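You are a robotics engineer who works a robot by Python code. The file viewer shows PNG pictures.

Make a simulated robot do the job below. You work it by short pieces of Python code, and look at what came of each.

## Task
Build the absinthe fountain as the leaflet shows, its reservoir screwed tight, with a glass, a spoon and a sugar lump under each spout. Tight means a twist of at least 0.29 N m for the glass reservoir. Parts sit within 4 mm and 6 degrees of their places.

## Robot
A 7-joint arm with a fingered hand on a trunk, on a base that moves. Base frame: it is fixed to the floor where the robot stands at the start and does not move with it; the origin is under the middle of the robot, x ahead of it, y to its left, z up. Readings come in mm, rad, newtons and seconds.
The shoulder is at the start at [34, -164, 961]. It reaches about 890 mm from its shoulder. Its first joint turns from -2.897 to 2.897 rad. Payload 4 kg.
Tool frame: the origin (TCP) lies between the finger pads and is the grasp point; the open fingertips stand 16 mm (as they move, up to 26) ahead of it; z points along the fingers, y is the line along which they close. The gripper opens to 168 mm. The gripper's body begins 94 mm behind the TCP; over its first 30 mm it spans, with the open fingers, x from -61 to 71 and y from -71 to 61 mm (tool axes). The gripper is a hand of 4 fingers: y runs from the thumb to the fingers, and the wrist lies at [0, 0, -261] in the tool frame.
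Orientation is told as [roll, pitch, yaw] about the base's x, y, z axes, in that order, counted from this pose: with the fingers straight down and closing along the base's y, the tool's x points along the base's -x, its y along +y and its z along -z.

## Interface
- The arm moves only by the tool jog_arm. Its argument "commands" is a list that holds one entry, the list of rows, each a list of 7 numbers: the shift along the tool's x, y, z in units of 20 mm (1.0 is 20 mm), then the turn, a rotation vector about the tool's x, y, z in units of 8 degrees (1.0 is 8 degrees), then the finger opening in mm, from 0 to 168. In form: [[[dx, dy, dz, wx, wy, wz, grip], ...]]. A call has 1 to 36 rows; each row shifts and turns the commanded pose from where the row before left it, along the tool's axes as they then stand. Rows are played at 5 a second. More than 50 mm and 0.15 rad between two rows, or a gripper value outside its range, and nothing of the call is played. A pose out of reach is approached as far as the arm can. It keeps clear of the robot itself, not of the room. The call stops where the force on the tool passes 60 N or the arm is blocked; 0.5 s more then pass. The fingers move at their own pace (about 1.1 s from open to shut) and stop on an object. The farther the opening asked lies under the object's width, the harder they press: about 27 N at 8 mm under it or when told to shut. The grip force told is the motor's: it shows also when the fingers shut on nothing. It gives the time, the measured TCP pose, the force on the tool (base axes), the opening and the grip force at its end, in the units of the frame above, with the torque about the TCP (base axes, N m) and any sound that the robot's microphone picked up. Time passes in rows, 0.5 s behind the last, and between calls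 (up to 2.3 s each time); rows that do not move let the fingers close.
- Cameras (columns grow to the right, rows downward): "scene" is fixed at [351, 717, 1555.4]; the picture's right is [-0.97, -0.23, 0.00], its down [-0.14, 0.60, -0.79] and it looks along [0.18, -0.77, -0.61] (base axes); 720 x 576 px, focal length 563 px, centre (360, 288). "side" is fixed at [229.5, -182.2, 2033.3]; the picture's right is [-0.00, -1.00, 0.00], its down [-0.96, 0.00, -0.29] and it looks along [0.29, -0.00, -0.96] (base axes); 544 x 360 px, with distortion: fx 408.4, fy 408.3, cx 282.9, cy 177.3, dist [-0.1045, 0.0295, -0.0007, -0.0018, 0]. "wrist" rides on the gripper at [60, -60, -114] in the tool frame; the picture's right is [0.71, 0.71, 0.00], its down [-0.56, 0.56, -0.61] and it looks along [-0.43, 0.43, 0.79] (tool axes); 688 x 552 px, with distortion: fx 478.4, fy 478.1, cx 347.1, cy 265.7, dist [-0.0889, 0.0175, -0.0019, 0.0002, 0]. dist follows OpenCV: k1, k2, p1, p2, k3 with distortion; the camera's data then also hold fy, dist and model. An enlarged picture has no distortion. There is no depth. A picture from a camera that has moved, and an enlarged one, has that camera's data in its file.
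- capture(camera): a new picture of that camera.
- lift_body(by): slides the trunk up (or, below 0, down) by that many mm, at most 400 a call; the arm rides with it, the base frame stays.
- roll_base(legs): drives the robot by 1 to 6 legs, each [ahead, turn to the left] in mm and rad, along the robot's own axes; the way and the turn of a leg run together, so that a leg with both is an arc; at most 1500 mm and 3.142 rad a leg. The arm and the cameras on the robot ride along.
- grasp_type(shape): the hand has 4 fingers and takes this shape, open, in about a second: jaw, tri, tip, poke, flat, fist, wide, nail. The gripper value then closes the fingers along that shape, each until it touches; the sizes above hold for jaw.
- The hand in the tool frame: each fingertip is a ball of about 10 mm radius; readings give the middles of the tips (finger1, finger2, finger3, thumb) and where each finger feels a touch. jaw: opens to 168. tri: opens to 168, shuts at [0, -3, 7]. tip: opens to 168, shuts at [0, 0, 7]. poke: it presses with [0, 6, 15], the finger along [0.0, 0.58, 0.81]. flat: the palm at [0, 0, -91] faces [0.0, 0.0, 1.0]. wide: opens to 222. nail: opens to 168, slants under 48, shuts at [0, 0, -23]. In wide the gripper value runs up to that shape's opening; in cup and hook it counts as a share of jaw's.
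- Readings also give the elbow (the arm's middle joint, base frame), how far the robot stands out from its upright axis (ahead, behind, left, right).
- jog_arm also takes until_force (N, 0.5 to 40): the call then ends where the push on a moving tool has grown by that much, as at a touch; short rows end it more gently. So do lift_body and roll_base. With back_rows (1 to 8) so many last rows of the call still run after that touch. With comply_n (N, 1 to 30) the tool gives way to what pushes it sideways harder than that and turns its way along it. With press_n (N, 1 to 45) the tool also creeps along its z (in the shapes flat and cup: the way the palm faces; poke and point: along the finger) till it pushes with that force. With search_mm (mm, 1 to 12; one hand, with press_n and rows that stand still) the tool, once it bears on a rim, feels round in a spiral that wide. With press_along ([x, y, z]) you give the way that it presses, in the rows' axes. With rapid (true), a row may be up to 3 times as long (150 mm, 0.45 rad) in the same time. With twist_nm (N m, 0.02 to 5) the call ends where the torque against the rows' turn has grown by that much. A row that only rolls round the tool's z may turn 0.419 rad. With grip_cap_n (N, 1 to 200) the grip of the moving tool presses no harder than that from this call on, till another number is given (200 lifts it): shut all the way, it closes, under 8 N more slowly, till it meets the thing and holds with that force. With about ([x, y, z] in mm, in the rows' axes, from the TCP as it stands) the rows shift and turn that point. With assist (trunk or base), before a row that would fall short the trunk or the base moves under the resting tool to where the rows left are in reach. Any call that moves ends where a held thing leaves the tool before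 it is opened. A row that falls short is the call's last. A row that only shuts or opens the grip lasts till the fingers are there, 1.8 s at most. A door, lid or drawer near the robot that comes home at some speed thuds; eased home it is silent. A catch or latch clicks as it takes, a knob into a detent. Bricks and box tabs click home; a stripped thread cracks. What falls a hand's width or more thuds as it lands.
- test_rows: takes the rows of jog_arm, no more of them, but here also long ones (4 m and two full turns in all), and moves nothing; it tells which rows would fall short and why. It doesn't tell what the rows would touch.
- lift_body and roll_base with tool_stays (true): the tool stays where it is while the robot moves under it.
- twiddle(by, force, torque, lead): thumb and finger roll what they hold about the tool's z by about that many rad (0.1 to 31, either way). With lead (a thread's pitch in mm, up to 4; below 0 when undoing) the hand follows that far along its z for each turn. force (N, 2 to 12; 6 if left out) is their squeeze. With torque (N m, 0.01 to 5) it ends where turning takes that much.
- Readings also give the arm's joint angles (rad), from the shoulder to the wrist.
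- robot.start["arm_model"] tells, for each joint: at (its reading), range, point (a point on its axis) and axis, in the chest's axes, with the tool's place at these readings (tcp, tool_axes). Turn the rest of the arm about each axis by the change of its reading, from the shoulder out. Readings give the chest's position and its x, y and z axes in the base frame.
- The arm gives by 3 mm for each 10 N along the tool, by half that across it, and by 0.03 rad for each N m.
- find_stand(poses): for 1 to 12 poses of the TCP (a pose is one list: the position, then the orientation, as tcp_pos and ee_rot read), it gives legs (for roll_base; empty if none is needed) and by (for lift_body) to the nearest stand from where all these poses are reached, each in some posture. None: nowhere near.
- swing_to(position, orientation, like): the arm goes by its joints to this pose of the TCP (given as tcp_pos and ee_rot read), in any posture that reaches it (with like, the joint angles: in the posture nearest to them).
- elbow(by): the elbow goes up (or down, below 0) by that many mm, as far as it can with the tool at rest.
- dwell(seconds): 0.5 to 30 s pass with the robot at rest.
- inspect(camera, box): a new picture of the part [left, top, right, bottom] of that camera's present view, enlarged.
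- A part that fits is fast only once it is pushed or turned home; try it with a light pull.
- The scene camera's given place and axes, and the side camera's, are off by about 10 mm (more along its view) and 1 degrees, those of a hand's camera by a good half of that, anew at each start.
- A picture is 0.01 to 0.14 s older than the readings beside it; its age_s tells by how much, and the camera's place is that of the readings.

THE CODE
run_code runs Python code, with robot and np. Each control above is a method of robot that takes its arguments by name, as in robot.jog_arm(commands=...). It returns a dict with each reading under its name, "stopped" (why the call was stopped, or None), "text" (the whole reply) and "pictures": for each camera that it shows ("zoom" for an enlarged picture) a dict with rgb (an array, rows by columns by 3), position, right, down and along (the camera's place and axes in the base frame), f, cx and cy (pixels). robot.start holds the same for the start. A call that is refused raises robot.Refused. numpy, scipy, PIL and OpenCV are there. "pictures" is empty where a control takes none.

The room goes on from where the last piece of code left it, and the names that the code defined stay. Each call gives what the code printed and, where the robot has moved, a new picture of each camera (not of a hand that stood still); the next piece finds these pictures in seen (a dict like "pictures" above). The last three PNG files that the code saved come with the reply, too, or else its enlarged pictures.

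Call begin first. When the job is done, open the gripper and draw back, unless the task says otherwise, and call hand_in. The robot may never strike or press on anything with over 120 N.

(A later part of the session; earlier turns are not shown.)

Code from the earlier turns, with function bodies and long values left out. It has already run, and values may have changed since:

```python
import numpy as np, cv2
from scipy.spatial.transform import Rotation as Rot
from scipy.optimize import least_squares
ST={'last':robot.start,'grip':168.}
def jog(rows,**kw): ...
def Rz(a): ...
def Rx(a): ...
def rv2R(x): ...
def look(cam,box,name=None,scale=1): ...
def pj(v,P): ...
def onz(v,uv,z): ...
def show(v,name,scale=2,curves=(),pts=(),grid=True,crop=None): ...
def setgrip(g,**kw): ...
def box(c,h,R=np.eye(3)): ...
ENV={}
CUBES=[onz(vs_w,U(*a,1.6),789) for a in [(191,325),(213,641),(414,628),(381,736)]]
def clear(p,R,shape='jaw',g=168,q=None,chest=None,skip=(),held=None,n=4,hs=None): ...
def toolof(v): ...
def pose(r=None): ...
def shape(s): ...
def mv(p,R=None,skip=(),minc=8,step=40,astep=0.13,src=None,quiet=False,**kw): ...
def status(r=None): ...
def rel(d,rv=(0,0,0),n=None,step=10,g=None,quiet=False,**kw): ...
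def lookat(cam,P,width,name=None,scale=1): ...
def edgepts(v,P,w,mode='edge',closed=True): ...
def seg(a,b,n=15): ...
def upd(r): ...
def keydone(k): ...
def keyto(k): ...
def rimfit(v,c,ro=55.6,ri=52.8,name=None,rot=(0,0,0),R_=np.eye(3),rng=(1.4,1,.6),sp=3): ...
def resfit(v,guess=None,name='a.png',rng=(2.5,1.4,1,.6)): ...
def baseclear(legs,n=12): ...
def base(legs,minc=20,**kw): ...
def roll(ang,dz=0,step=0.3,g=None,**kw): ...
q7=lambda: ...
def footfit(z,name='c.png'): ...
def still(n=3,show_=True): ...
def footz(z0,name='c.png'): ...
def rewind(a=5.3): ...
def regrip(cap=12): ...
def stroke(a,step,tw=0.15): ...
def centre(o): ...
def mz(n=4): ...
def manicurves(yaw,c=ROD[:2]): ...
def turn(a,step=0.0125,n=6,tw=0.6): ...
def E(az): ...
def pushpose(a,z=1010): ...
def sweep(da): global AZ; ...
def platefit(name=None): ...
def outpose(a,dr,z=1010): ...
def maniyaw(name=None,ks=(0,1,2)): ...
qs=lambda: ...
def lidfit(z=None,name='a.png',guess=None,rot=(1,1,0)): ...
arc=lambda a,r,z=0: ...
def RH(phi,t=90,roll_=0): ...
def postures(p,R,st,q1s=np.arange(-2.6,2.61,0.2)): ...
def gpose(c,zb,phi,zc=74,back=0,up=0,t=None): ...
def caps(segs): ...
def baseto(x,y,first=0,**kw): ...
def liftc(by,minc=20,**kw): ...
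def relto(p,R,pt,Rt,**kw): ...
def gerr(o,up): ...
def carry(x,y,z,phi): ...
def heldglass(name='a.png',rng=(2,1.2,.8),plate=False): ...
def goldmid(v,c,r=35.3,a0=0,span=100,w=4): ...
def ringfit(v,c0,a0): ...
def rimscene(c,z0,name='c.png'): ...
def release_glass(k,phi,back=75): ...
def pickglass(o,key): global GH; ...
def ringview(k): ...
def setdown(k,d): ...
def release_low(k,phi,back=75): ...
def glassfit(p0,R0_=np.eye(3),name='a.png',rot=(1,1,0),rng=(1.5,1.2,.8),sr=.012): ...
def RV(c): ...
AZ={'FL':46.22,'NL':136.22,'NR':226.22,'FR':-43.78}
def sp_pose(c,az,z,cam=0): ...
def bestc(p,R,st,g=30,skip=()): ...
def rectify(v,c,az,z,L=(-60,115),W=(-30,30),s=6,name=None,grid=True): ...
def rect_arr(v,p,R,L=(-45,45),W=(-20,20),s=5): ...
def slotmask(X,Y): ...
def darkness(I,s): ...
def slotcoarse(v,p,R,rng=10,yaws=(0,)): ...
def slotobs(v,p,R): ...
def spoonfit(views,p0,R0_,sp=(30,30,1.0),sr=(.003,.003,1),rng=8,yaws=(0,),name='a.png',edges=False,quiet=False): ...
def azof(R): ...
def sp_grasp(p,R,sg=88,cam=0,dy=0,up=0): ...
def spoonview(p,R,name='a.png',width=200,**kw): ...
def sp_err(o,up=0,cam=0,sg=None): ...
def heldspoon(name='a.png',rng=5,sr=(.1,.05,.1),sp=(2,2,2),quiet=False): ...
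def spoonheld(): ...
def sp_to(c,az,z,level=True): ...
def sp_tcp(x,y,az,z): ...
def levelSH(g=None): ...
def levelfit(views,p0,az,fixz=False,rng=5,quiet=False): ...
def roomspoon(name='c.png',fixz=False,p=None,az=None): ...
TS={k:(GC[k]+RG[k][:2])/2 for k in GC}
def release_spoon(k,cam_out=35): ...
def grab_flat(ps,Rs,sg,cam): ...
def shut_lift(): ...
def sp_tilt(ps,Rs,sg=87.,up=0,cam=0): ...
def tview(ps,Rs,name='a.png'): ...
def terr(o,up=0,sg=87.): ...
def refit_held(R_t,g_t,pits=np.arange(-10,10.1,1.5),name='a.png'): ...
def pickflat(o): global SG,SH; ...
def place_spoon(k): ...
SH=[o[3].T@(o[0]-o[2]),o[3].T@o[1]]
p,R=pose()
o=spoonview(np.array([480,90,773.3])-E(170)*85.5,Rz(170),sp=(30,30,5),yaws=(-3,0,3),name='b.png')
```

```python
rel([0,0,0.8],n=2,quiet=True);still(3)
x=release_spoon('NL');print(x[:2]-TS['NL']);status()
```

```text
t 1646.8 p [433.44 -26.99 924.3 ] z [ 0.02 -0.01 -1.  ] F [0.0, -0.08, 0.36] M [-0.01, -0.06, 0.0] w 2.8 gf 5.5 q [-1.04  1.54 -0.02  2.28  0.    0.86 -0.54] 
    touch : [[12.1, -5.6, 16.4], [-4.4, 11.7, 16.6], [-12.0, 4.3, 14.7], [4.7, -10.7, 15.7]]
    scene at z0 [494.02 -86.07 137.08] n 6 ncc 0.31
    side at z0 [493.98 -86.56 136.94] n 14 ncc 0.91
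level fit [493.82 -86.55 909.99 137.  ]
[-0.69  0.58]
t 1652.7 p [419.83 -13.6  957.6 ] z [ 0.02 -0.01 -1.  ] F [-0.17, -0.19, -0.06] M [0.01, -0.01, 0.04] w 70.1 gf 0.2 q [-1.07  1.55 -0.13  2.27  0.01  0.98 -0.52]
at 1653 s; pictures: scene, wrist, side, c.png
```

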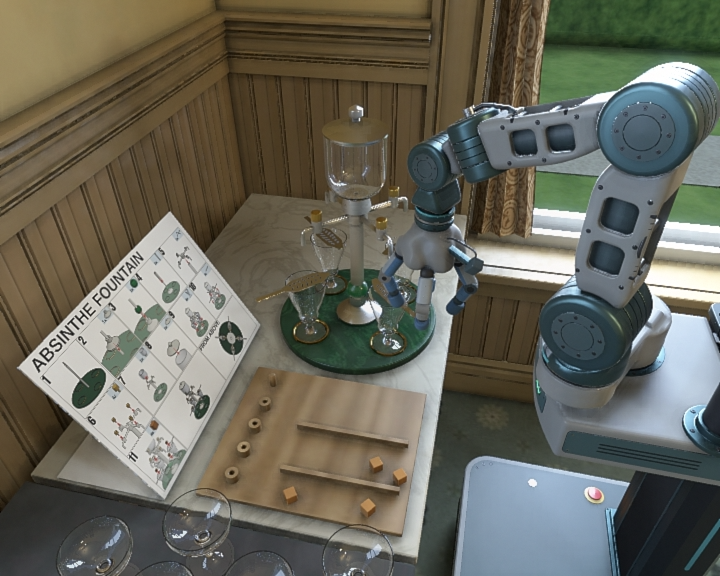

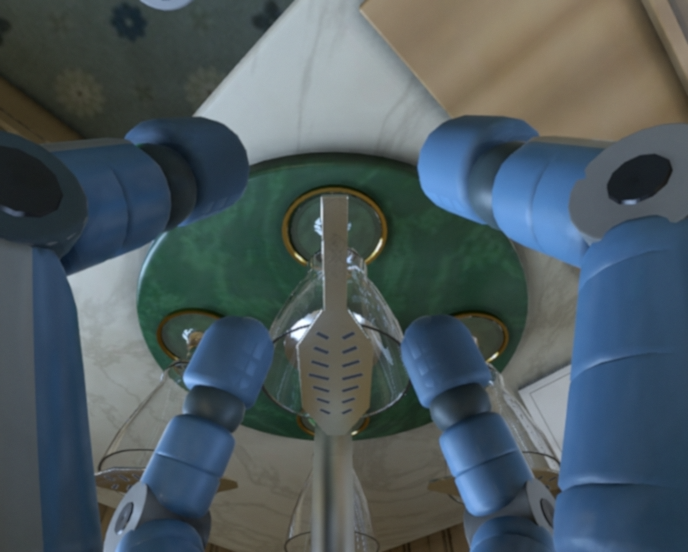

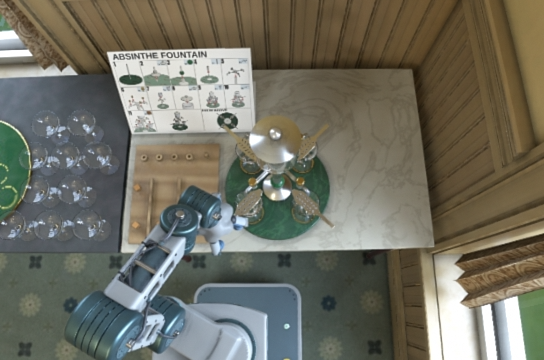

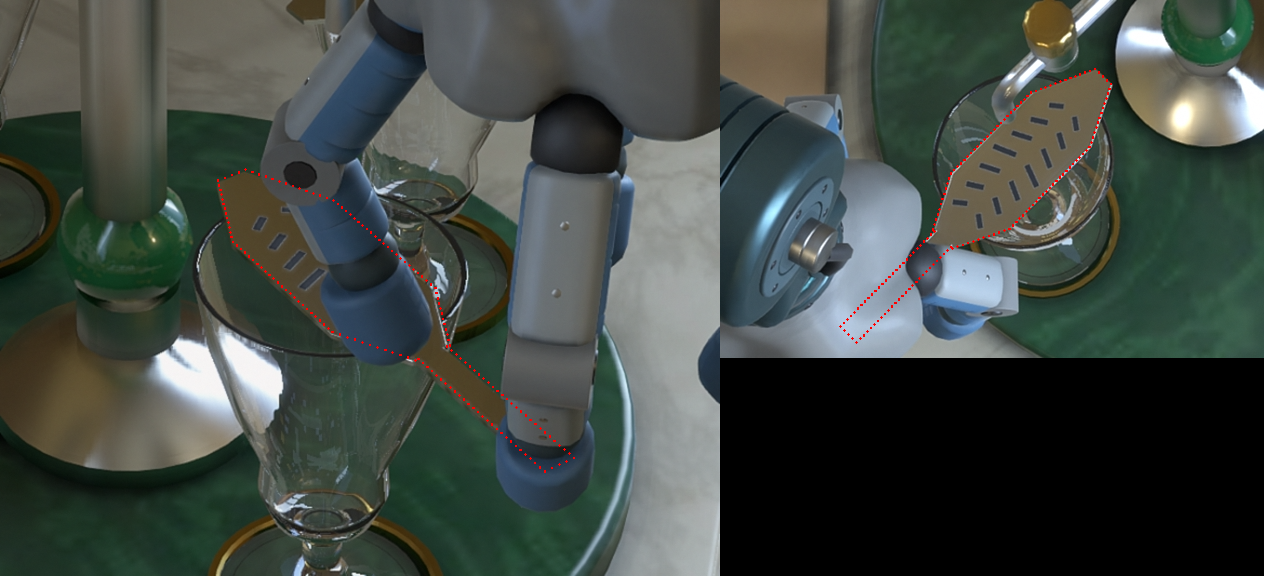

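```python
mv([400,60,985],RV(150),quiet=True)
mv([420,200,900],RV(180),quiet=True)
setgrip(110)
mv([430,230,840],RV(180));still(2)
v1=look('wrist',[150,40,550,361]);show(v1,'a.png',1.5,pts=CUBES)
vs=lookat('scene',[480,240,785],260);show(vs,'c.png',1.2)
for k in AZ: print(k,roomspoon(None,p=[*TS[k],909.8],az=AZ[k])[:2]-TS[k])
```

```text
t 1657.6 p [427.69 230.   839.8 ] z [ 0. -0. -1.] F [-0.8, -1.0, -0.6] M [0.0, -0.05, -0.01] w 109.1 gf 0.0 q [-1.41  1.08  0.34  2.18  0.    0.62 -0.46] 
   clr [(35.9, 'cube2', 'f3t', 1.0), (36.1, 'cube1', 'f2t', 1.0)]
t 1658.1 p [427.69 230.1  839.8 ] z [ 0.  0. -1.] F [0.12, -0.03, 0.21] M [-0.02, 0.0, -0.01] w 109.1 gf 0.0 q [-1.41  1.08  0.33  2.19  0.    0.62 -0.46] 
    scene at z0 [657.13 -83.28  46.93] n 14 ncc 0.90
    side at z0 [657.   -83.71  46.75] n 9 ncc 0.72
level fit [657.24 -83.68 909.45  46.9 ]
FL [ 0.64 -0.06]
    scene at z0 [494.09 -86.37 137.25] n 6 ncc 0.47
    side at z0 [494.03 -86.54 136.93] n 14 ncc 0.90
level fit [494.1  -86.53 909.62 137.  ]
NL [-0.4  0.6]
    scene at z0 [ 496.13 -249.28 -132.94] n 13 ncc 0.52
    side at z0 [ 496.01 -249.58 -132.98] n 14 ncc 0.89
level fit [ 496.22 -249.6   909.53  226.93]
NR [-0.38 -0.09]
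    scene at z0 [ 659.52 -246.28  -43.57] n 14 ncc 0.83
    side at z0 [ 659.37 -246.77  -43.42] n 12 ncc 0.79
level fit [ 659.4  -246.8   909.49  -43.5 ]
FR [-0.15 -0.63]
at 1658 s; pictures: scene, wrist, side, a.png, c.png
```

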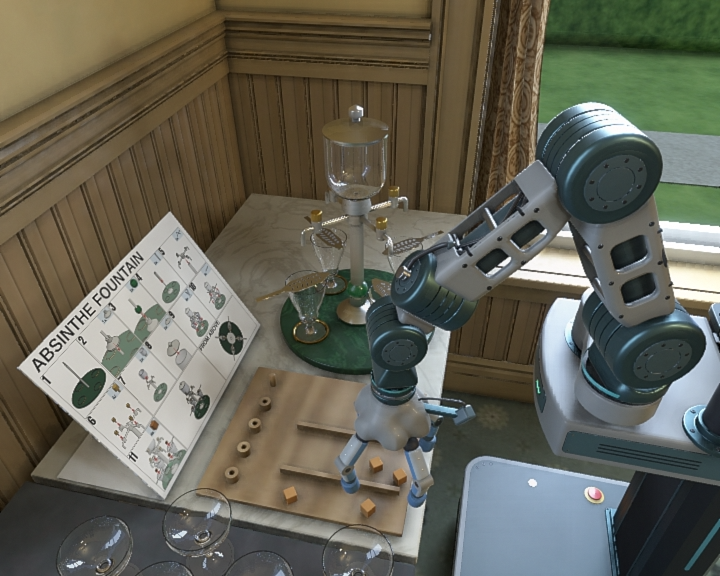

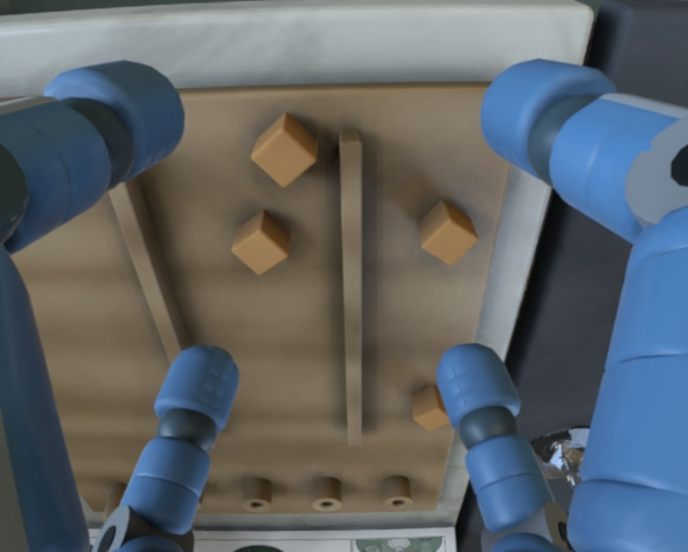

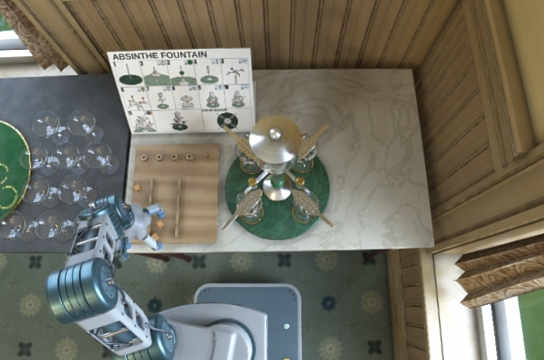

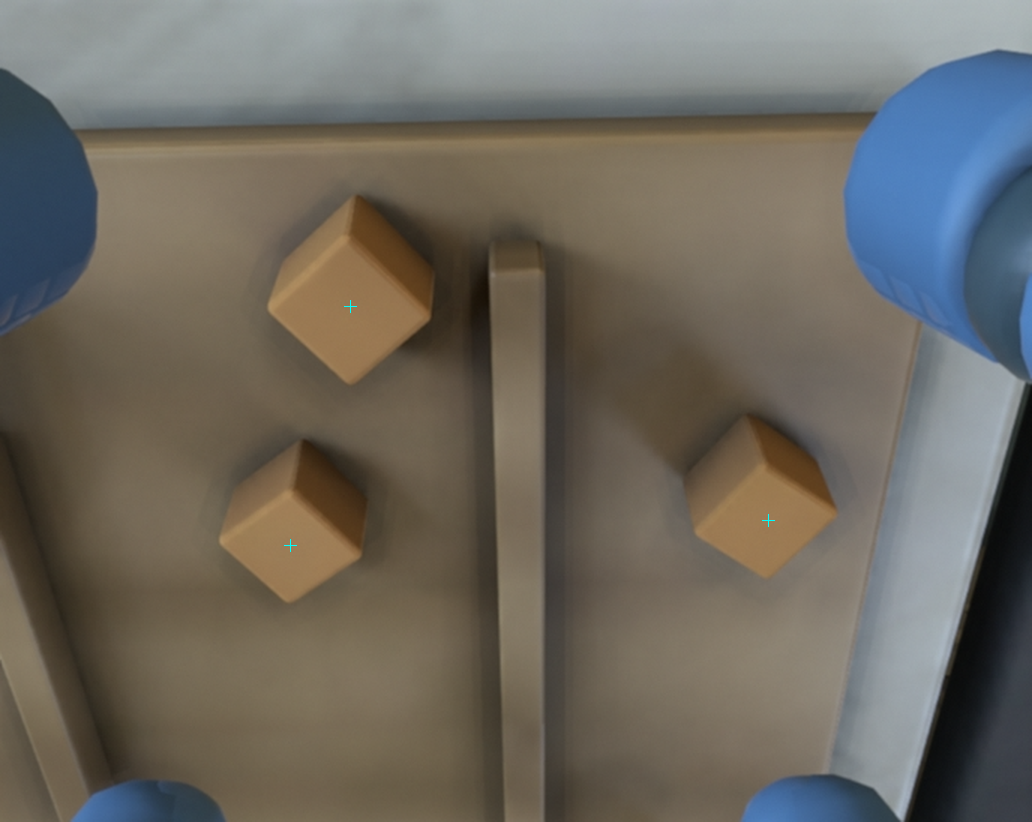

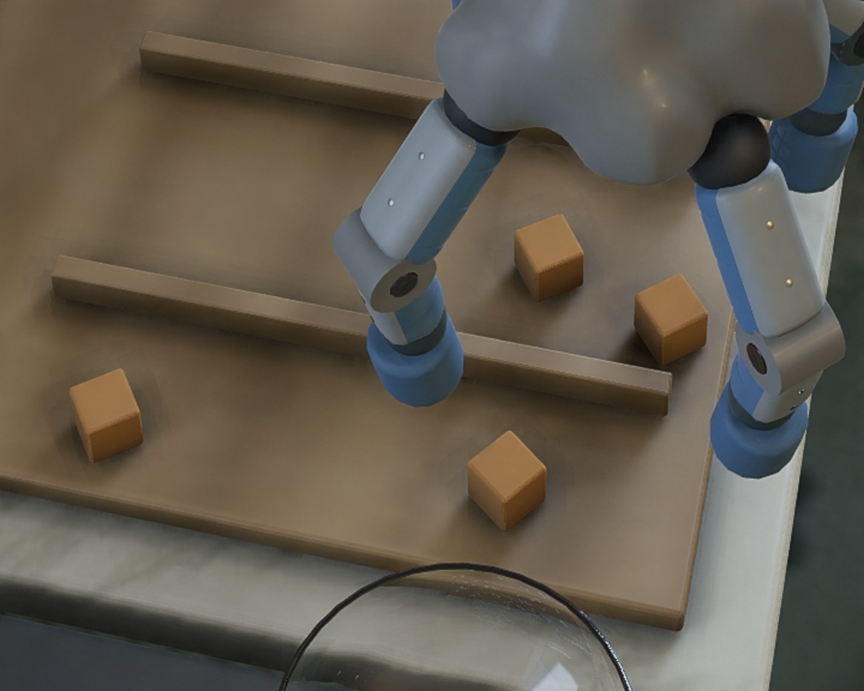

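```python
import itertools
def cubeedges(p,R,cam,dims):
    h=np.array(dims)/2;c=R.T@(cam-p);out=[]
    for ax in range(3):
        i,j=[k for k in range(3) if k!=ax]
        for si in(-1,1):
            for sj in(-1,1):
                vi,vj=si*c[i]>h[i]+2,sj*c[j]>h[j]+2
                if not(vi or vj): continue
                P=np.zeros((9,3));P[:,ax]=np.linspace(-.72,.72,9);P[:,i]=si;P[:,j]=sj;out.append((P,ax,vi and vj))
    return out
def cubefit(views,p0,R0_,dims=(16.,16.,16.),sp=(10,10,1),sr=(.002,.002,1),sd=0.001,rng=(3,1.8,1.0,.8),name=None,mask=None,quiet=False,scale=1.2):
    if isinstance(views,dict): views=[views]
    p0=np.array(p0,float);x=np.zeros(9);dims=np.array(dims,float)
    def T(x,P,ax):
        h=(dims+x[6:])/2;m=np.full(3,0.22);m[ax]=0;return p0+x[:3]+(P*(h-m))@(rv2R(x[3:6]/10)@R0_).T
    for w in rng:
        obs=[]
        for v in views:
            for P,ax,inner in cubeedges(p0+x[:3],rv2R(x[3:6]/10)@R0_,v['p'],dims):
                o,uu,nn,k=edgepts(v,T(x,P,ax),w,'edge',False)
                if mask is not None: o=o&mask(v,T(x,P,ax))
                obs.append((v,P,ax,o,uu,nn,k*(2 if inner else 1)))
        f=lambda x:np.concatenate([(((pj(v,T(x,P,ax))-uu)*nn).sum(1)/k)[o] for v,P,ax,o,uu,nn,k in obs]+[x[:3]/np.array(sp)*.15,x[3:6]/10/np.array(sr)*.15,x[6:]/sd*.15])
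        rho=lambda z:np.array([np.log1p(z),1/(1+z),-1/(1+z)**2])
        def loss(z):
            r=rho(z);r[0,-9:]=z[-9:];r[1,-9:]=1;r[2,-9:]=0;return r
        o_=least_squares(f,x,loss=loss,f_scale=max(.15,w/5));x=o_.x
    p,R=p0+x[:3],rv2R(x[3:6]/10)@R0_
    if name: show(views[0],name,scale,[T(x,P,ax) for P,ax,_ in cubeedges(p,R,views[0]['p'],dims)])
    if not quiet: print('cube',p,'yaw %.1f'%azof(R),'tilt',R[:2,2]*57.3,'dims',dims+x[6:],'e %.2f n %d'%(np.median(abs(o_.fun[:-9])),len(o_.fun)-9))
    return p,R
CB={}
for i,yw in((3,45),(2,42),(1,48)):
    c=CUBES[i]-[0,0,8];vv=lookat('wrist',c,50);CB[i]=cubefit([vv],c,Rz(yw),sd=2,sp=(10,10,.5),name='abc'[i-1]+'.png',scale=1)
```

```text
cube [415.57 211.02 781.01] yaw 41.7 tilt [-0.02  0.03] dims [16.7  16.61 16.79] e 0.04 n 81
cube [456.44 198.36 781.01] yaw 37.6 tilt [-0.03  0.02] dims [16.62 16.51 16.54] e 0.05 n 81
cube [451.77 274.52 781.01] yaw 54.2 tilt [-0.04  0.  ] dims [16.54 16.68 16.53] e 0.04 n 80
at 1658 s; pictures: c.png, b.png, a.png
```

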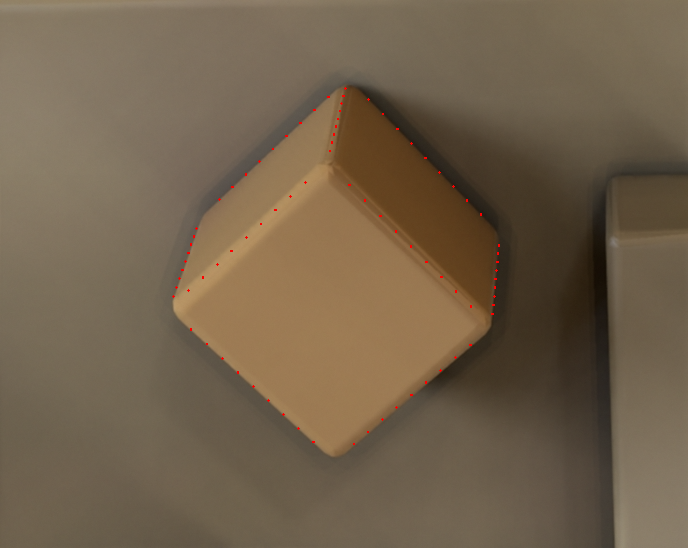

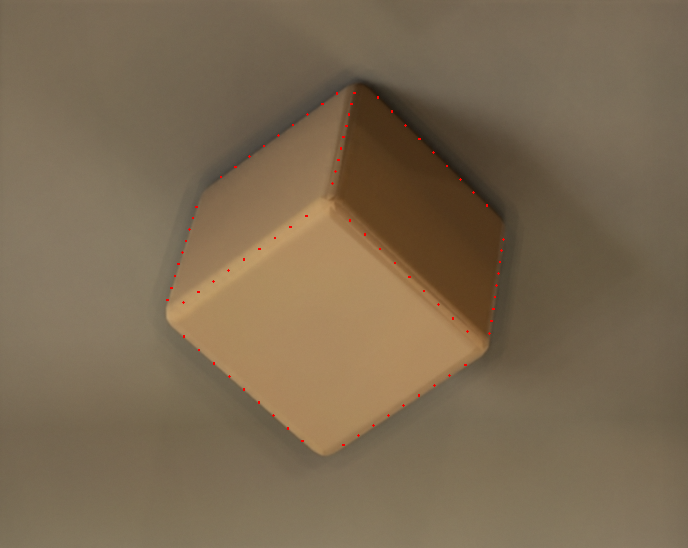

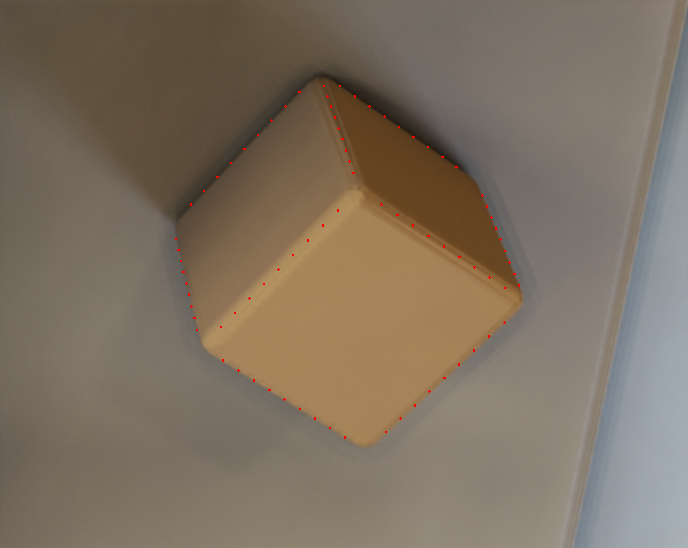

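```python
CS=16.6
cubefit.__defaults__=((CS,)*3,)+cubefit.__defaults__[1:]
def cubebox(i): ENV['cube%d'%i]=box(CB[i][0],[CS/2]*3,CB[i][1])
CB[0]=(CUBES[0]-[0,0,8.],Rz(40))
for i in CB: cubebox(i)
c=CB[1][0]
for ca in (54.2+45+90*k for k in range(4)):
    R=RV(ca);print(ca%360,'idle az',azof(R)%180,clear(c+[0,0,9],R,shape='tip',g=36,skip=('cube1',)),clear(c+[0,0,60],R,shape='tip',g=168,skip=('cube1',),n=2))
```

```text
99.2 idle az 54.199999999999996 [(0.5, 'board', 'f2t'), (6.3, 'rail1', 'f2t'), (11.0, 'table', 'f2t'), (20.9, 'coupe1', 'f1p')] [(24.3, 'coupe2', 'f1t'), (25.1, 'coupe1', 'f1d')]
189.2 idle az 144.2 [(0.5, 'board', 'f2t'), (0.6, 'rail1', 'tht'), (11.0, 'table', 'f2t'), (15.4, 'cube3', 'thd')] [(21.4, 'coupe1', 'f2d'), (36.8, 'cube3', 'tht')]
279.2 idle az 54.19999999999999 [(0.5, 'board', 'f2t'), (6.3, 'rail1', 'tht'), (11.0, 'table', 'f2t'), (20.9, 'coupe1', 'f3p')] [(24.3, 'coupe2', 'f3t'), (25.1, 'coupe1', 'f3d')]
9.199999999999989 idle az 144.2 [(0.5, 'board', 'f2t'), (0.6, 'rail1', 'f2t'), (11.0, 'table', 'f2t'), (15.4, 'cube3', 'f2d')] [(21.4, 'coupe1', 'thd'), (36.8, 'cube3', 'f2t')]
at 1658 s; pictures: none, as the robot has not moved
```

```python
v=look('wrist',[100,0,600,401])
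def edgeline(v,a,b,w=4):
    P=seg(a,b,25);o,uu,nn,k=edgepts(v,P,w,'edge',False);Q=np.array([onz(v,u,a[2]) for u in uu[o]]);return np.polyfit(Q[:,1],Q[:,0],1)
print('board bottom edge',edgeline(v,[397,190,762],[395,280,762]),'table edge',edgeline(v,[370,190,760],[368,280,760],5))
show(v,'b.png',1.3,[seg([398,150,772.5],[396,290,772.5],20),seg([371,150,762],[368,290,762],20)])
def cubeview(c,R,name='a.png',**kw):
    v=lookat('wrist',c,75);pt,Rt=toolof(v);o=cubefit([v],c,R,name=name,**kw);return (*o,pt,Rt)
def top_err(o,up=0,cam=180,zc=3.2):
    yw=azof(o[1]);ca=yw+45+90*np.round((cam-yw-45)/90);R=RV(ca)
    return o[0]+[0,0,7+zc+up]-o[2],Rot.from_matrix(R@o[3].T).as_rotvec()
setgrip(60);c,Rc=CB[2]
mv(c+[0,0,45],RV(172.6),step=20,quiet=True);still(2,False)
o=cubeview(c,Rc,sp=(10,10,3));print(top_err(o,35))
```

```text
Traceback (most recent call last):
  File "code262", line 4, in <module>
    print('board bottom edge',edgeline(v,[397,190,762],[395,280,762]),'table edge',edgeline(v,[370,190,760],[368,280,760],5))
                                                                                   ~~~~~~~~^^^^^^^^^^^^^^^^^^^^^^^^^^^^^^^^^
  File "code262", line 3, in edgeline
    P=seg(a,b,25);o,uu,nn,k=edgepts(v,P,w,'edge',False);Q=np.array([onz(v,u,a[2]) for u in uu[o]]);return np.polyfit(Q[:,1],Q[:,0],1)
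                                                                                                                     ~^^^^^
IndexError: too many indices for array: array is 1-dimensional, but 2 were indexed
at 1658 s; pictures: 2289_zoom.png
```

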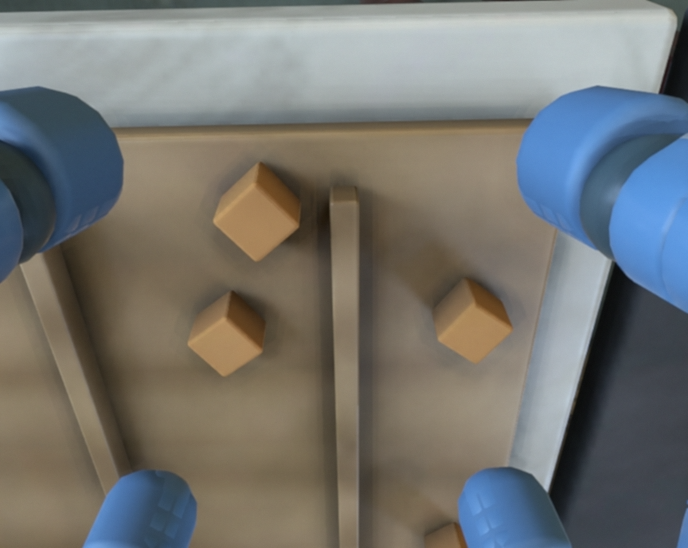

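```python
print('board top edge',onz(v,[140,139],772.5),onz(v,[500,131],772.5),'table top edge',onz(v,[30,25],762),onz(v,[620,14],762))
def cubeview(c,R,name='a.png',**kw):
    v=lookat('wrist',c,75);pt,Rt=toolof(v);o=cubefit([v],c,R,name=name,**kw);return (*o,pt,Rt)
def top_err(o,up=0,cam=180,zc=3.2):
    yw=azof(o[1]);ca=yw+45+90*np.round((cam-yw-45)/90);R=RV(ca)
    return o[0]+[0,0,7+zc+up]-o[2],Rot.from_matrix(R@o[3].T).as_rotvec()
setgrip(60);c,Rc=CB[2]
mv(c+[0,0,45],RV(172.6),step=20,quiet=True);still(2,False)
o=cubeview(c,Rc,sp=(10,10,3));print(top_err(o,35))
```

```text
board top edge [398.61 179.65 772.5 ] [396.42 276.58 772.5 ] table top edge [373.03 153.82 762.  ] [370.14 305.54 762.  ]
cube [455.06 199.28 781.02] yaw 37.7 tilt [-0.06  0.04] dims [16.6 16.6 16.6] e 0.07 n 81
(array([-1.93, -0.84,  1.05]), array([ 0., -0., -0.]))
at 1662 s; pictures: scene, wrist, side, a.png
```

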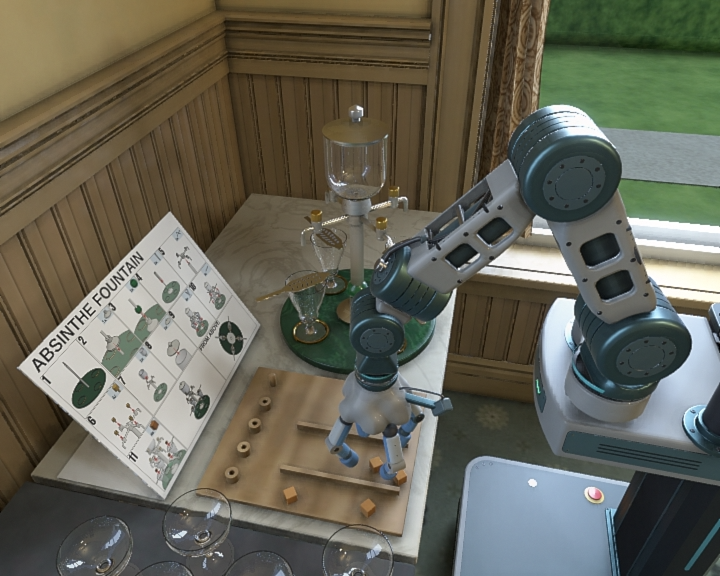

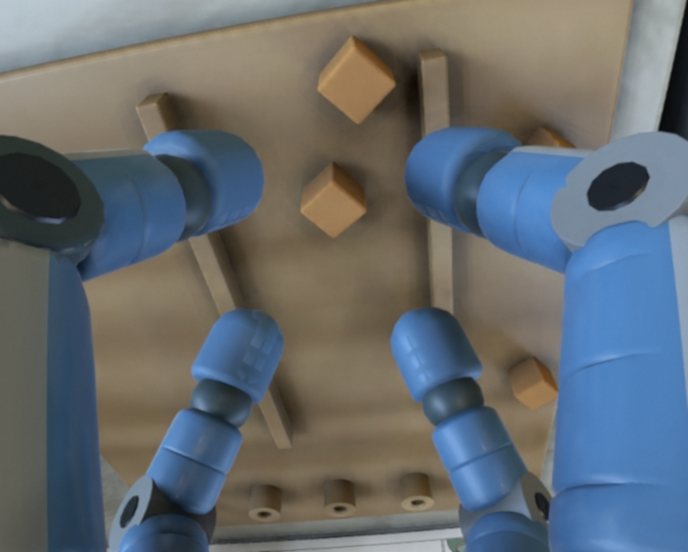

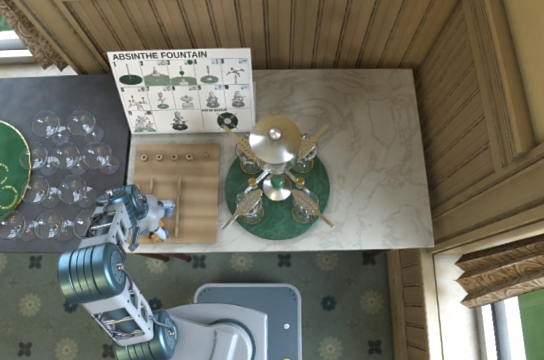

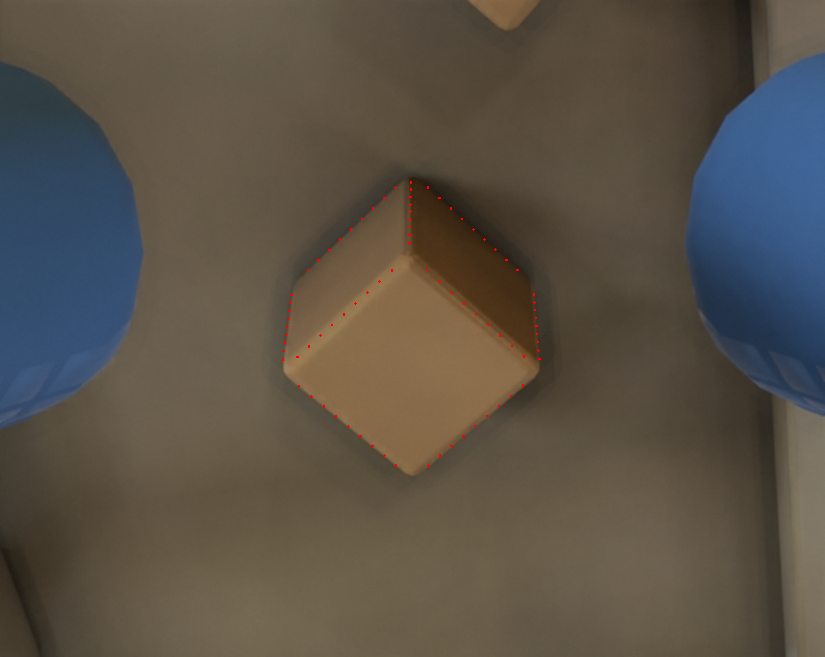

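```python
top_err.__defaults__=(0,180,4.3)
CH=[None,None]
def jawpick(i,o,g=29,cam=180):
    setgrip(g+8)
    d,rv=top_err(o,18,cam);rel(d,rv,step=6,quiet=True,until_force=2);still(2,False)
    o=cubeview(o[0],o[1],None,sp=(10,10,1.5));setgrip(g);d,rv=top_err(o,0,cam);print('err',d,rv*1000)
    rel([d[0],d[1],-3],rv,n=1,quiet=True)
    r=rel([0,0,d[2]+3],step=2,quiet=True,until_force=1.5);still(2,False)
    v=lookat('wrist',o[0],75);show(v,'b.png',1.0)
    setgrip(0,grip_cap_n=4);still(6);print(ST['last']['fingertips'])
    rel([0,0,30],step=8,quiet=True);still(2)
    v=lookat('wrist',o[0]+[0,0,30],110);show(v,'a.png',1.0)
    t=ST['last'].get('touch');assert t and sum(a is not None for a in t)>=2
    ENV.pop('cube%d'%i,None);ST['held']=np.array([[0,0,11.3,10.]])
jawpick(2,o)
```

```text
cube [455.09 197.41 782.1 ] yaw 37.7 tilt [-0.1   0.05] dims [16.6 16.6 16.6] e 0.06 n 80
err [  0.04   0.41 -17.97] [ 1.   -2.81  9.2 ]
t 1672.2 p [456.62 199.63 791.6 ] z [ 0.01  0.   -1.  ] F [-0.11, 0.32, -0.15] M [-0.05, -0.03, -0.04] w 13.2 gf 4.1 q [-1.32  1.09  0.49  2.17  0.    0.47 -0.42] 
    touch : [[9.0, 0.6, 5.3], [0.6, 9.9, 6.2], [-9.0, -0.2, 6.3], [0.2, -6.9, 6.5]]
[[15.6, -0.5, 5.8], [0.1, 17.7, 6.2], [-16.7, 0.4, 7.2], [0.1, -15.5, 6.9]]
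t 1674.1 p [456.12 198.43 822.  ] z [ 0.01  0.   -1.  ] F [0.18, -0.34, -0.1] M [0.03, 0.02, -0.01] w 13.2 gf 4.0 q [-1.32  1.09  0.39  2.18  0.    0.56 -0.42] 
    touch : [[7.9, 0.1, 6.1], [-0.7, 9.8, 5.6], [-9.3, 0.0, 6.0], [0.2, -6.8, 7.5]]
at 1674 s; pictures: scene, wrist, side, b.png, a.png
```

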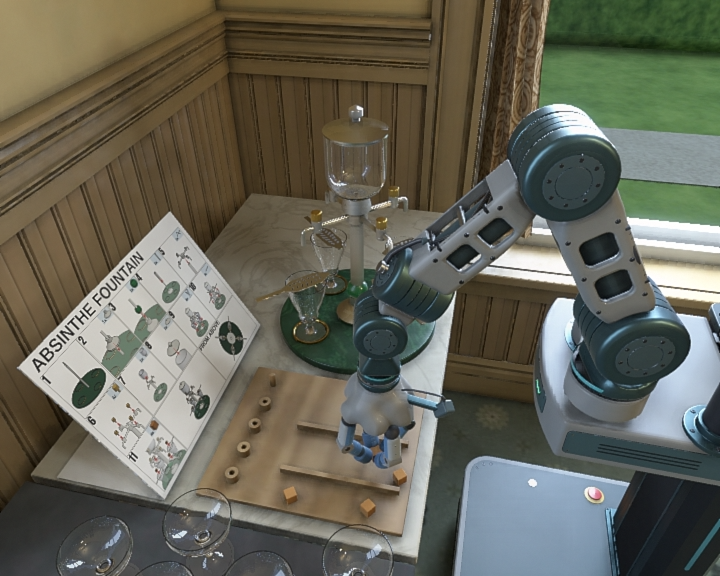

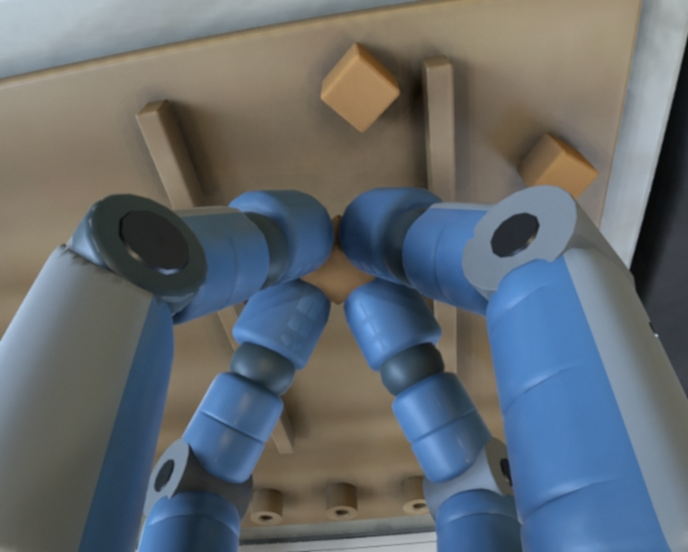

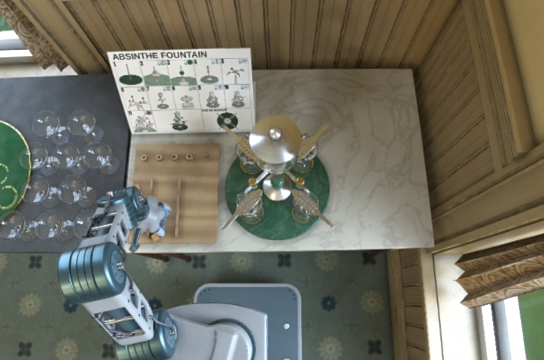

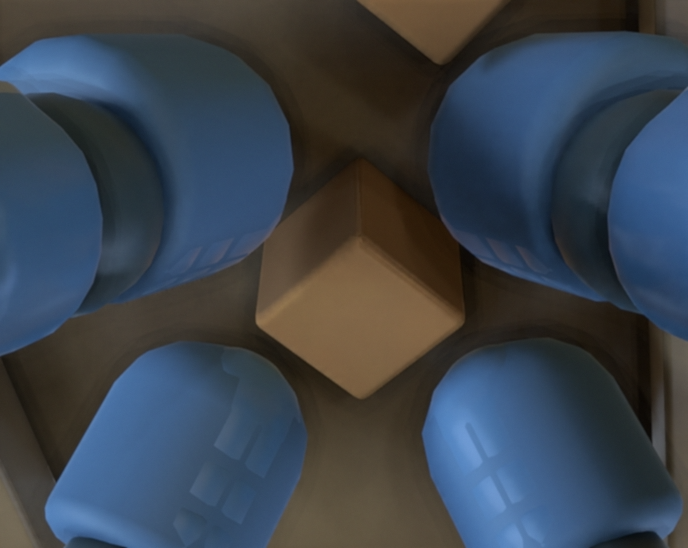

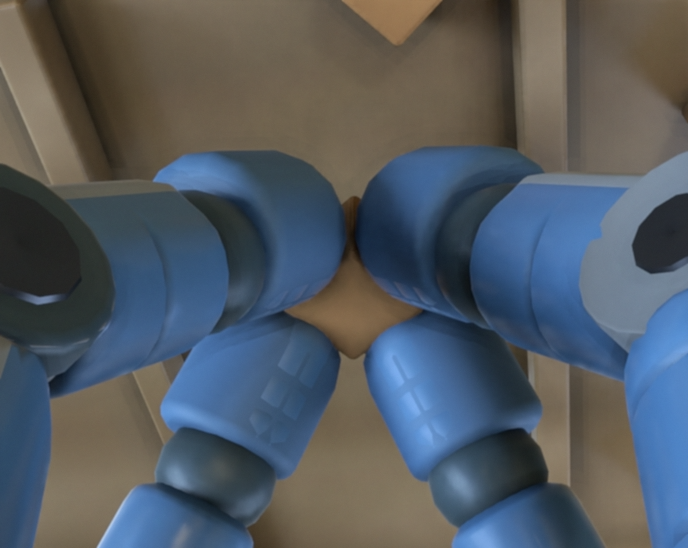

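```python
def jawplace(i,x,y,zs,cam,g=29):
    mv([x,y,zs+50],RV(cam),step=25,quiet=True)
    mv([x,y,zs+26],step=10,quiet=True,minc=2)
    rel([0,0,-12],step=0.8,until_force=1.5,quiet=True);still(2)
    jog([[0,0,0,0,0,0,g_] for g_ in (14,18,22,26,g)]);ST['held']=None
    rel([0,0,25],step=6,quiet=True);still(1,False);assert not ST['last'].get('touch')
    setgrip(60);rel([0,0,8],quiet=True);still(2,False)
    o=cubeview(np.array([x-1,y,zs+8.3]),Rz((cam-45)%90),sp=(10,10,1.5));CB[i]=o[:2];cubebox(i);return o
o=jawplace(2,413.5,92,772.5,136.2)
```

```text
t 1679.3 p [414.23  91.29 791.8 ] z [-0.01  0.   -1.  ] F [0.7, -0.6, 0.9] M [0.0, 0.01, -0.02] w 13.0 gf 3.7 q [-1.26  1.38  0.37  2.41 -0.    0.37 -0.14] STOP: stopped in row 10: the force on the tool changed by as much as was asked; the commanded pose now lies on the row's line, as far along as the tool got
    touch : [[8.4, 0.8, 5.4], [-0.5, 10.1, 5.6], [-8.8, -0.2, 6.4], [-0.1, -7.4, 6.9]]
    stopped in row 10 : the force on the tool changed by as much as was asked; the commanded pose now lies on the row's line, as far along as the tool got
t 1680.0 p [414.23  91.39 791.8 ] z [-0.01  0.   -1.  ] F [0.19, -0.08, 1.34] M [-0.03, -0.03, 0.03] w 12.9 gf 4.4 q [-1.26  1.38  0.37  2.41 -0.    0.37 -0.14] 
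    touch : [[8.1, 0.1, 6.0], [-0.5, 9.7, 5.3], [-8.8, 0.4, 5.7], [-0.2, -7.3, 6.5]]
cube [412.95  92.11 781.46] yaw 2.3 tilt [-0.03 -0.02] dims [16.6 16.6 16.6] e 0.11 n 81
at 1685 s; pictures: scene, wrist, side, a.png
```

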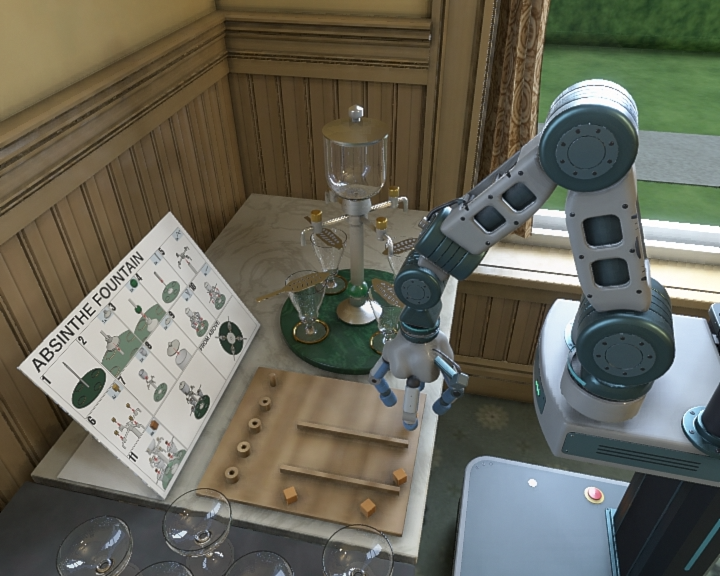

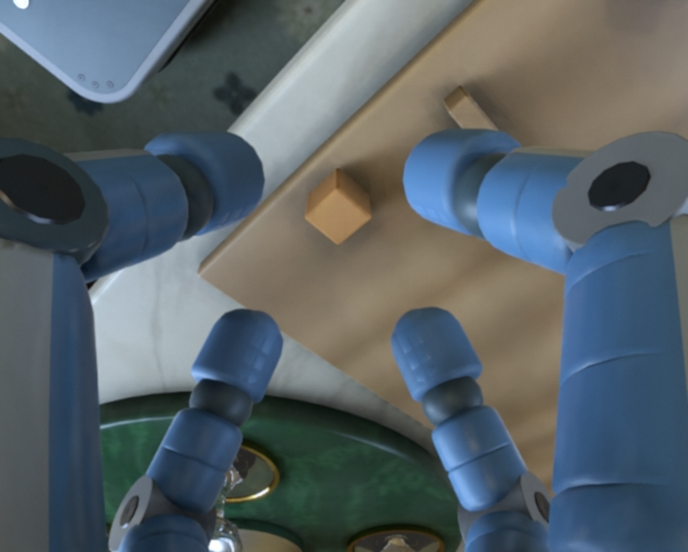

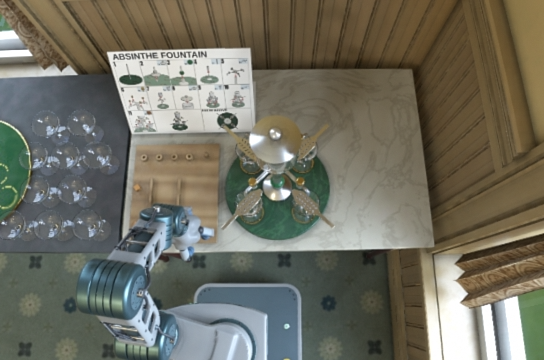

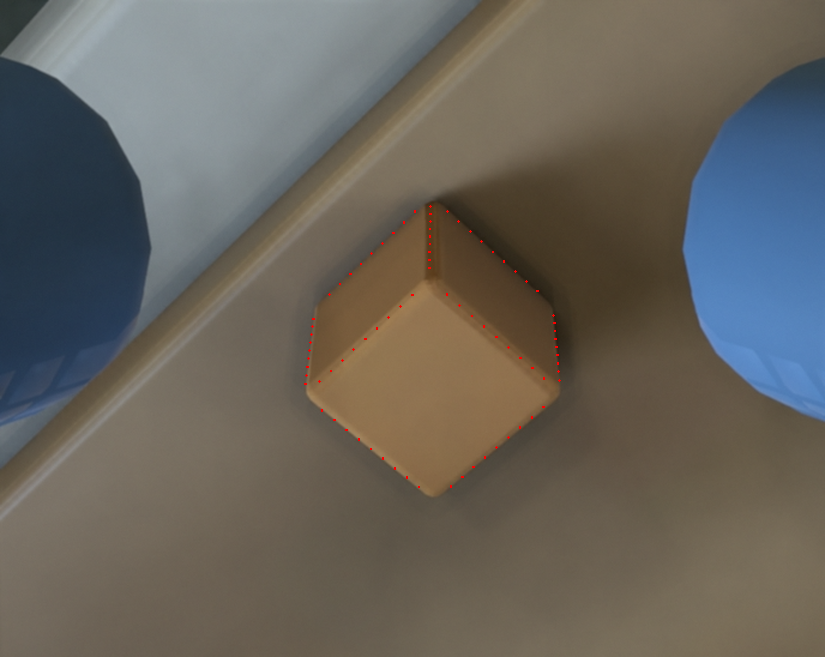

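```python
mv([430,170,900],RV(100),quiet=True)
print(clear(*pose(),shape='tip',g=168))
shape('tip');setgrip(50)
c,Rc=CB[3]
mv(c+[0,0,48],RV(86.7),step=20);still(2,False)
o=cubeview(c,Rc,sp=(10,10,2));print(top_err(o,35,86))
print(clear(c+[0,0,12.5],RV(86.7),shape='tip',g=26,skip=('cube3',)))
```

```text
[(91.3, 'spNL', 'f3t'), (91.7, 'coupe1', 'f1t'), (102.5, 'rail2', 'f2t'), (105.9, 'cube3', 'tht')]
t 1692.0 p [415.71 212.39 827.9 ] z [ 0.   -0.01 -1.  ] F [0.2, 0.1, -1.3] M [0.0, -0.01, 0.03] w 49.6 gf 0.1 q [-1.47  1.19  0.34  2.23  0.01  0.58  1.12] 
   clr [(31.0, 'rail1', 'tht', 1.0), (31.6, 'cube3', 'tht', 1.0)]
cube [413.47 212.78 780.85] yaw 42.6 tilt [-0.06  0.  ] dims [16.6 16.6 16.6] e 0.07 n 80
(array([ 0.08,  0.25, -0.6 ]), array([0.01, 0.  , 0.02]))
[(-1.0, 'rail1', 'tht'), (4.0, 'board', 'f2t'), (14.5, 'table', 'f2t'), (29.0, 'rail2', 'f2t')]
at 1693 s; pictures: scene, wrist, side, a.png
```

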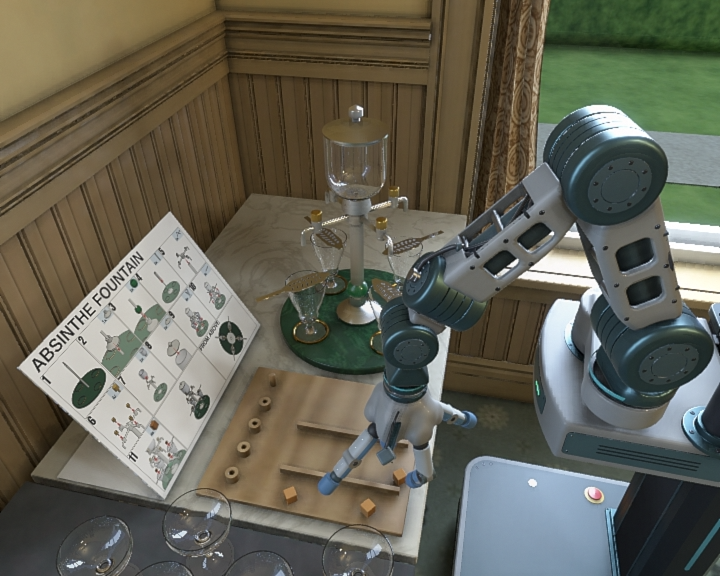

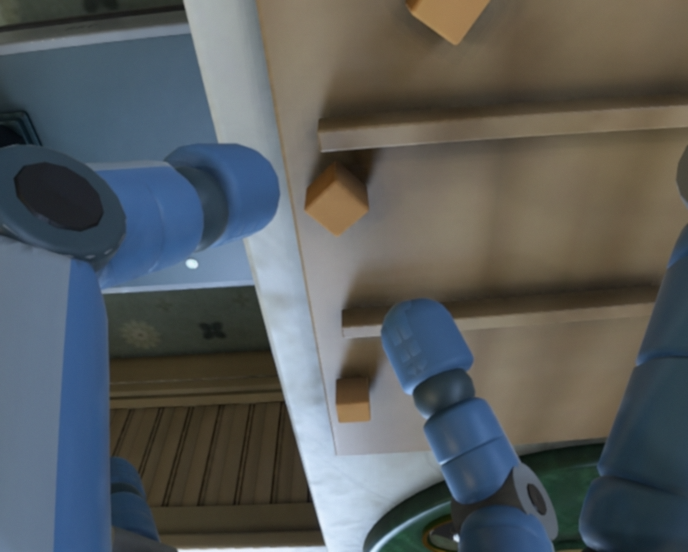

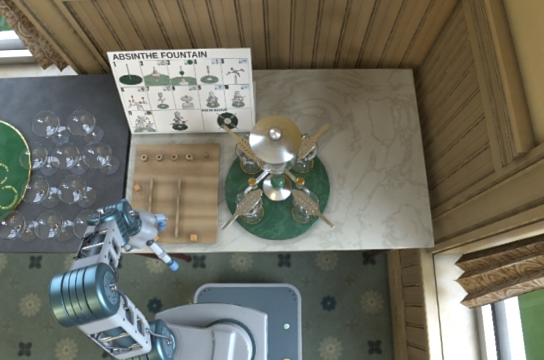

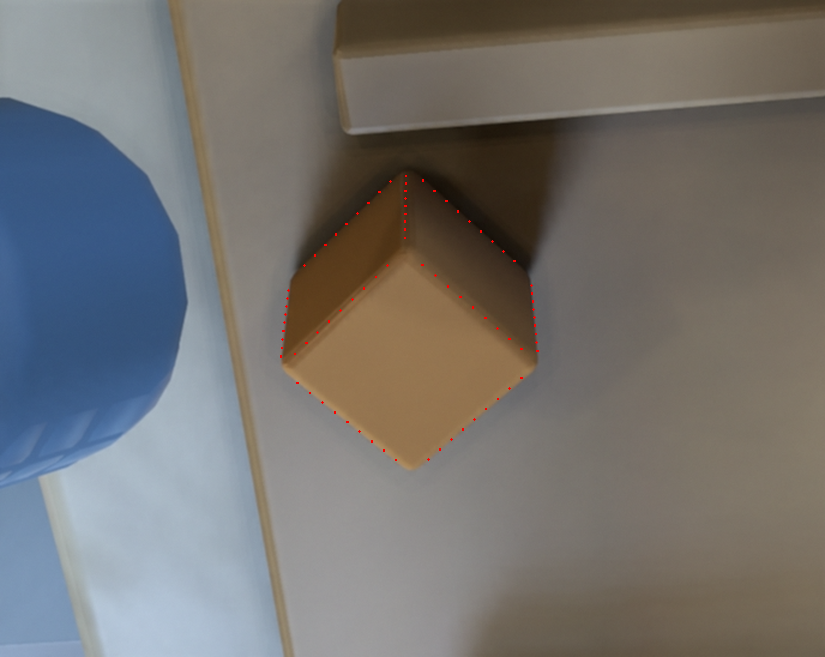

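```python
setgrip(28)
d,rv=top_err(o,16,86);rel(d+E(222.6)*2,rv,step=6,quiet=True,until_force=2);still(2,False)
rel([0,0,-15.7],step=2,quiet=True,until_force=1.5);still(2,False)
v=lookat('wrist',o[0],75);show(v,'b.png',1.0)
setgrip(0,grip_cap_n=1)
for k in range(3):
    still(6);print(ST['last']['fingertips'])
v=lookat('wrist',o[0],75);show(v,'a.png',1.0)
```

```text
t 1701.5 p [414.11 210.59 793.  ] z [ 0.  0. -1.] F [0.0, -0.36, -0.21] M [-0.01, 0.0, 0.05] w 13.8 gf 0.9 q [-1.45  1.19  0.44  2.24 -0.    0.46  1.1 ] 
    touch : [None, [0.3, 8.7, 6.7], None, [-0.1, -7.4, 6.4]]
[[121.5, -0.4, -10.0], [-0.2, 16.4, 7.6], [-120.3, 0.2, -9.8], [0.4, -15.5, 6.6]]
t 1702.8 p [414.11 210.59 793.  ] z [ 0.  0. -1.] F [0.06, -0.06, 0.22] M [-0.03, 0.05, 0.0] w 13.8 gf 0.9 q [-1.45  1.19  0.44  2.24 -0.    0.46  1.1 ] 
    touch : [None, [-0.4, 9.1, 7.3], None, [0.2, -8.3, 6.6]]
[[121.5, -0.4, -10.0], [-0.2, 16.4, 7.6], [-120.3, 0.2, -9.8], [0.4, -15.5, 6.6]]
t 1704.1 p [414.11 210.59 793.  ] z [ 0.  0. -1.] F [-0.2, -0.01, -0.06] M [-0.01, -0.01, 0.0] w 13.8 gf 1.2 q [-1.45  1.19  0.44  2.24 -0.    0.46  1.1 ] 
    touch : [None, [0.4, 8.9, 6.7], None, [-0.1, -8.0, 6.9]]
[[121.5, -0.4, -10.0], [-0.2, 16.4, 7.6], [-120.3, 0.2, -9.8], [0.4, -15.5, 6.6]]
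at 1704 s; pictures: scene, wrist, side, b.png, a.png
```

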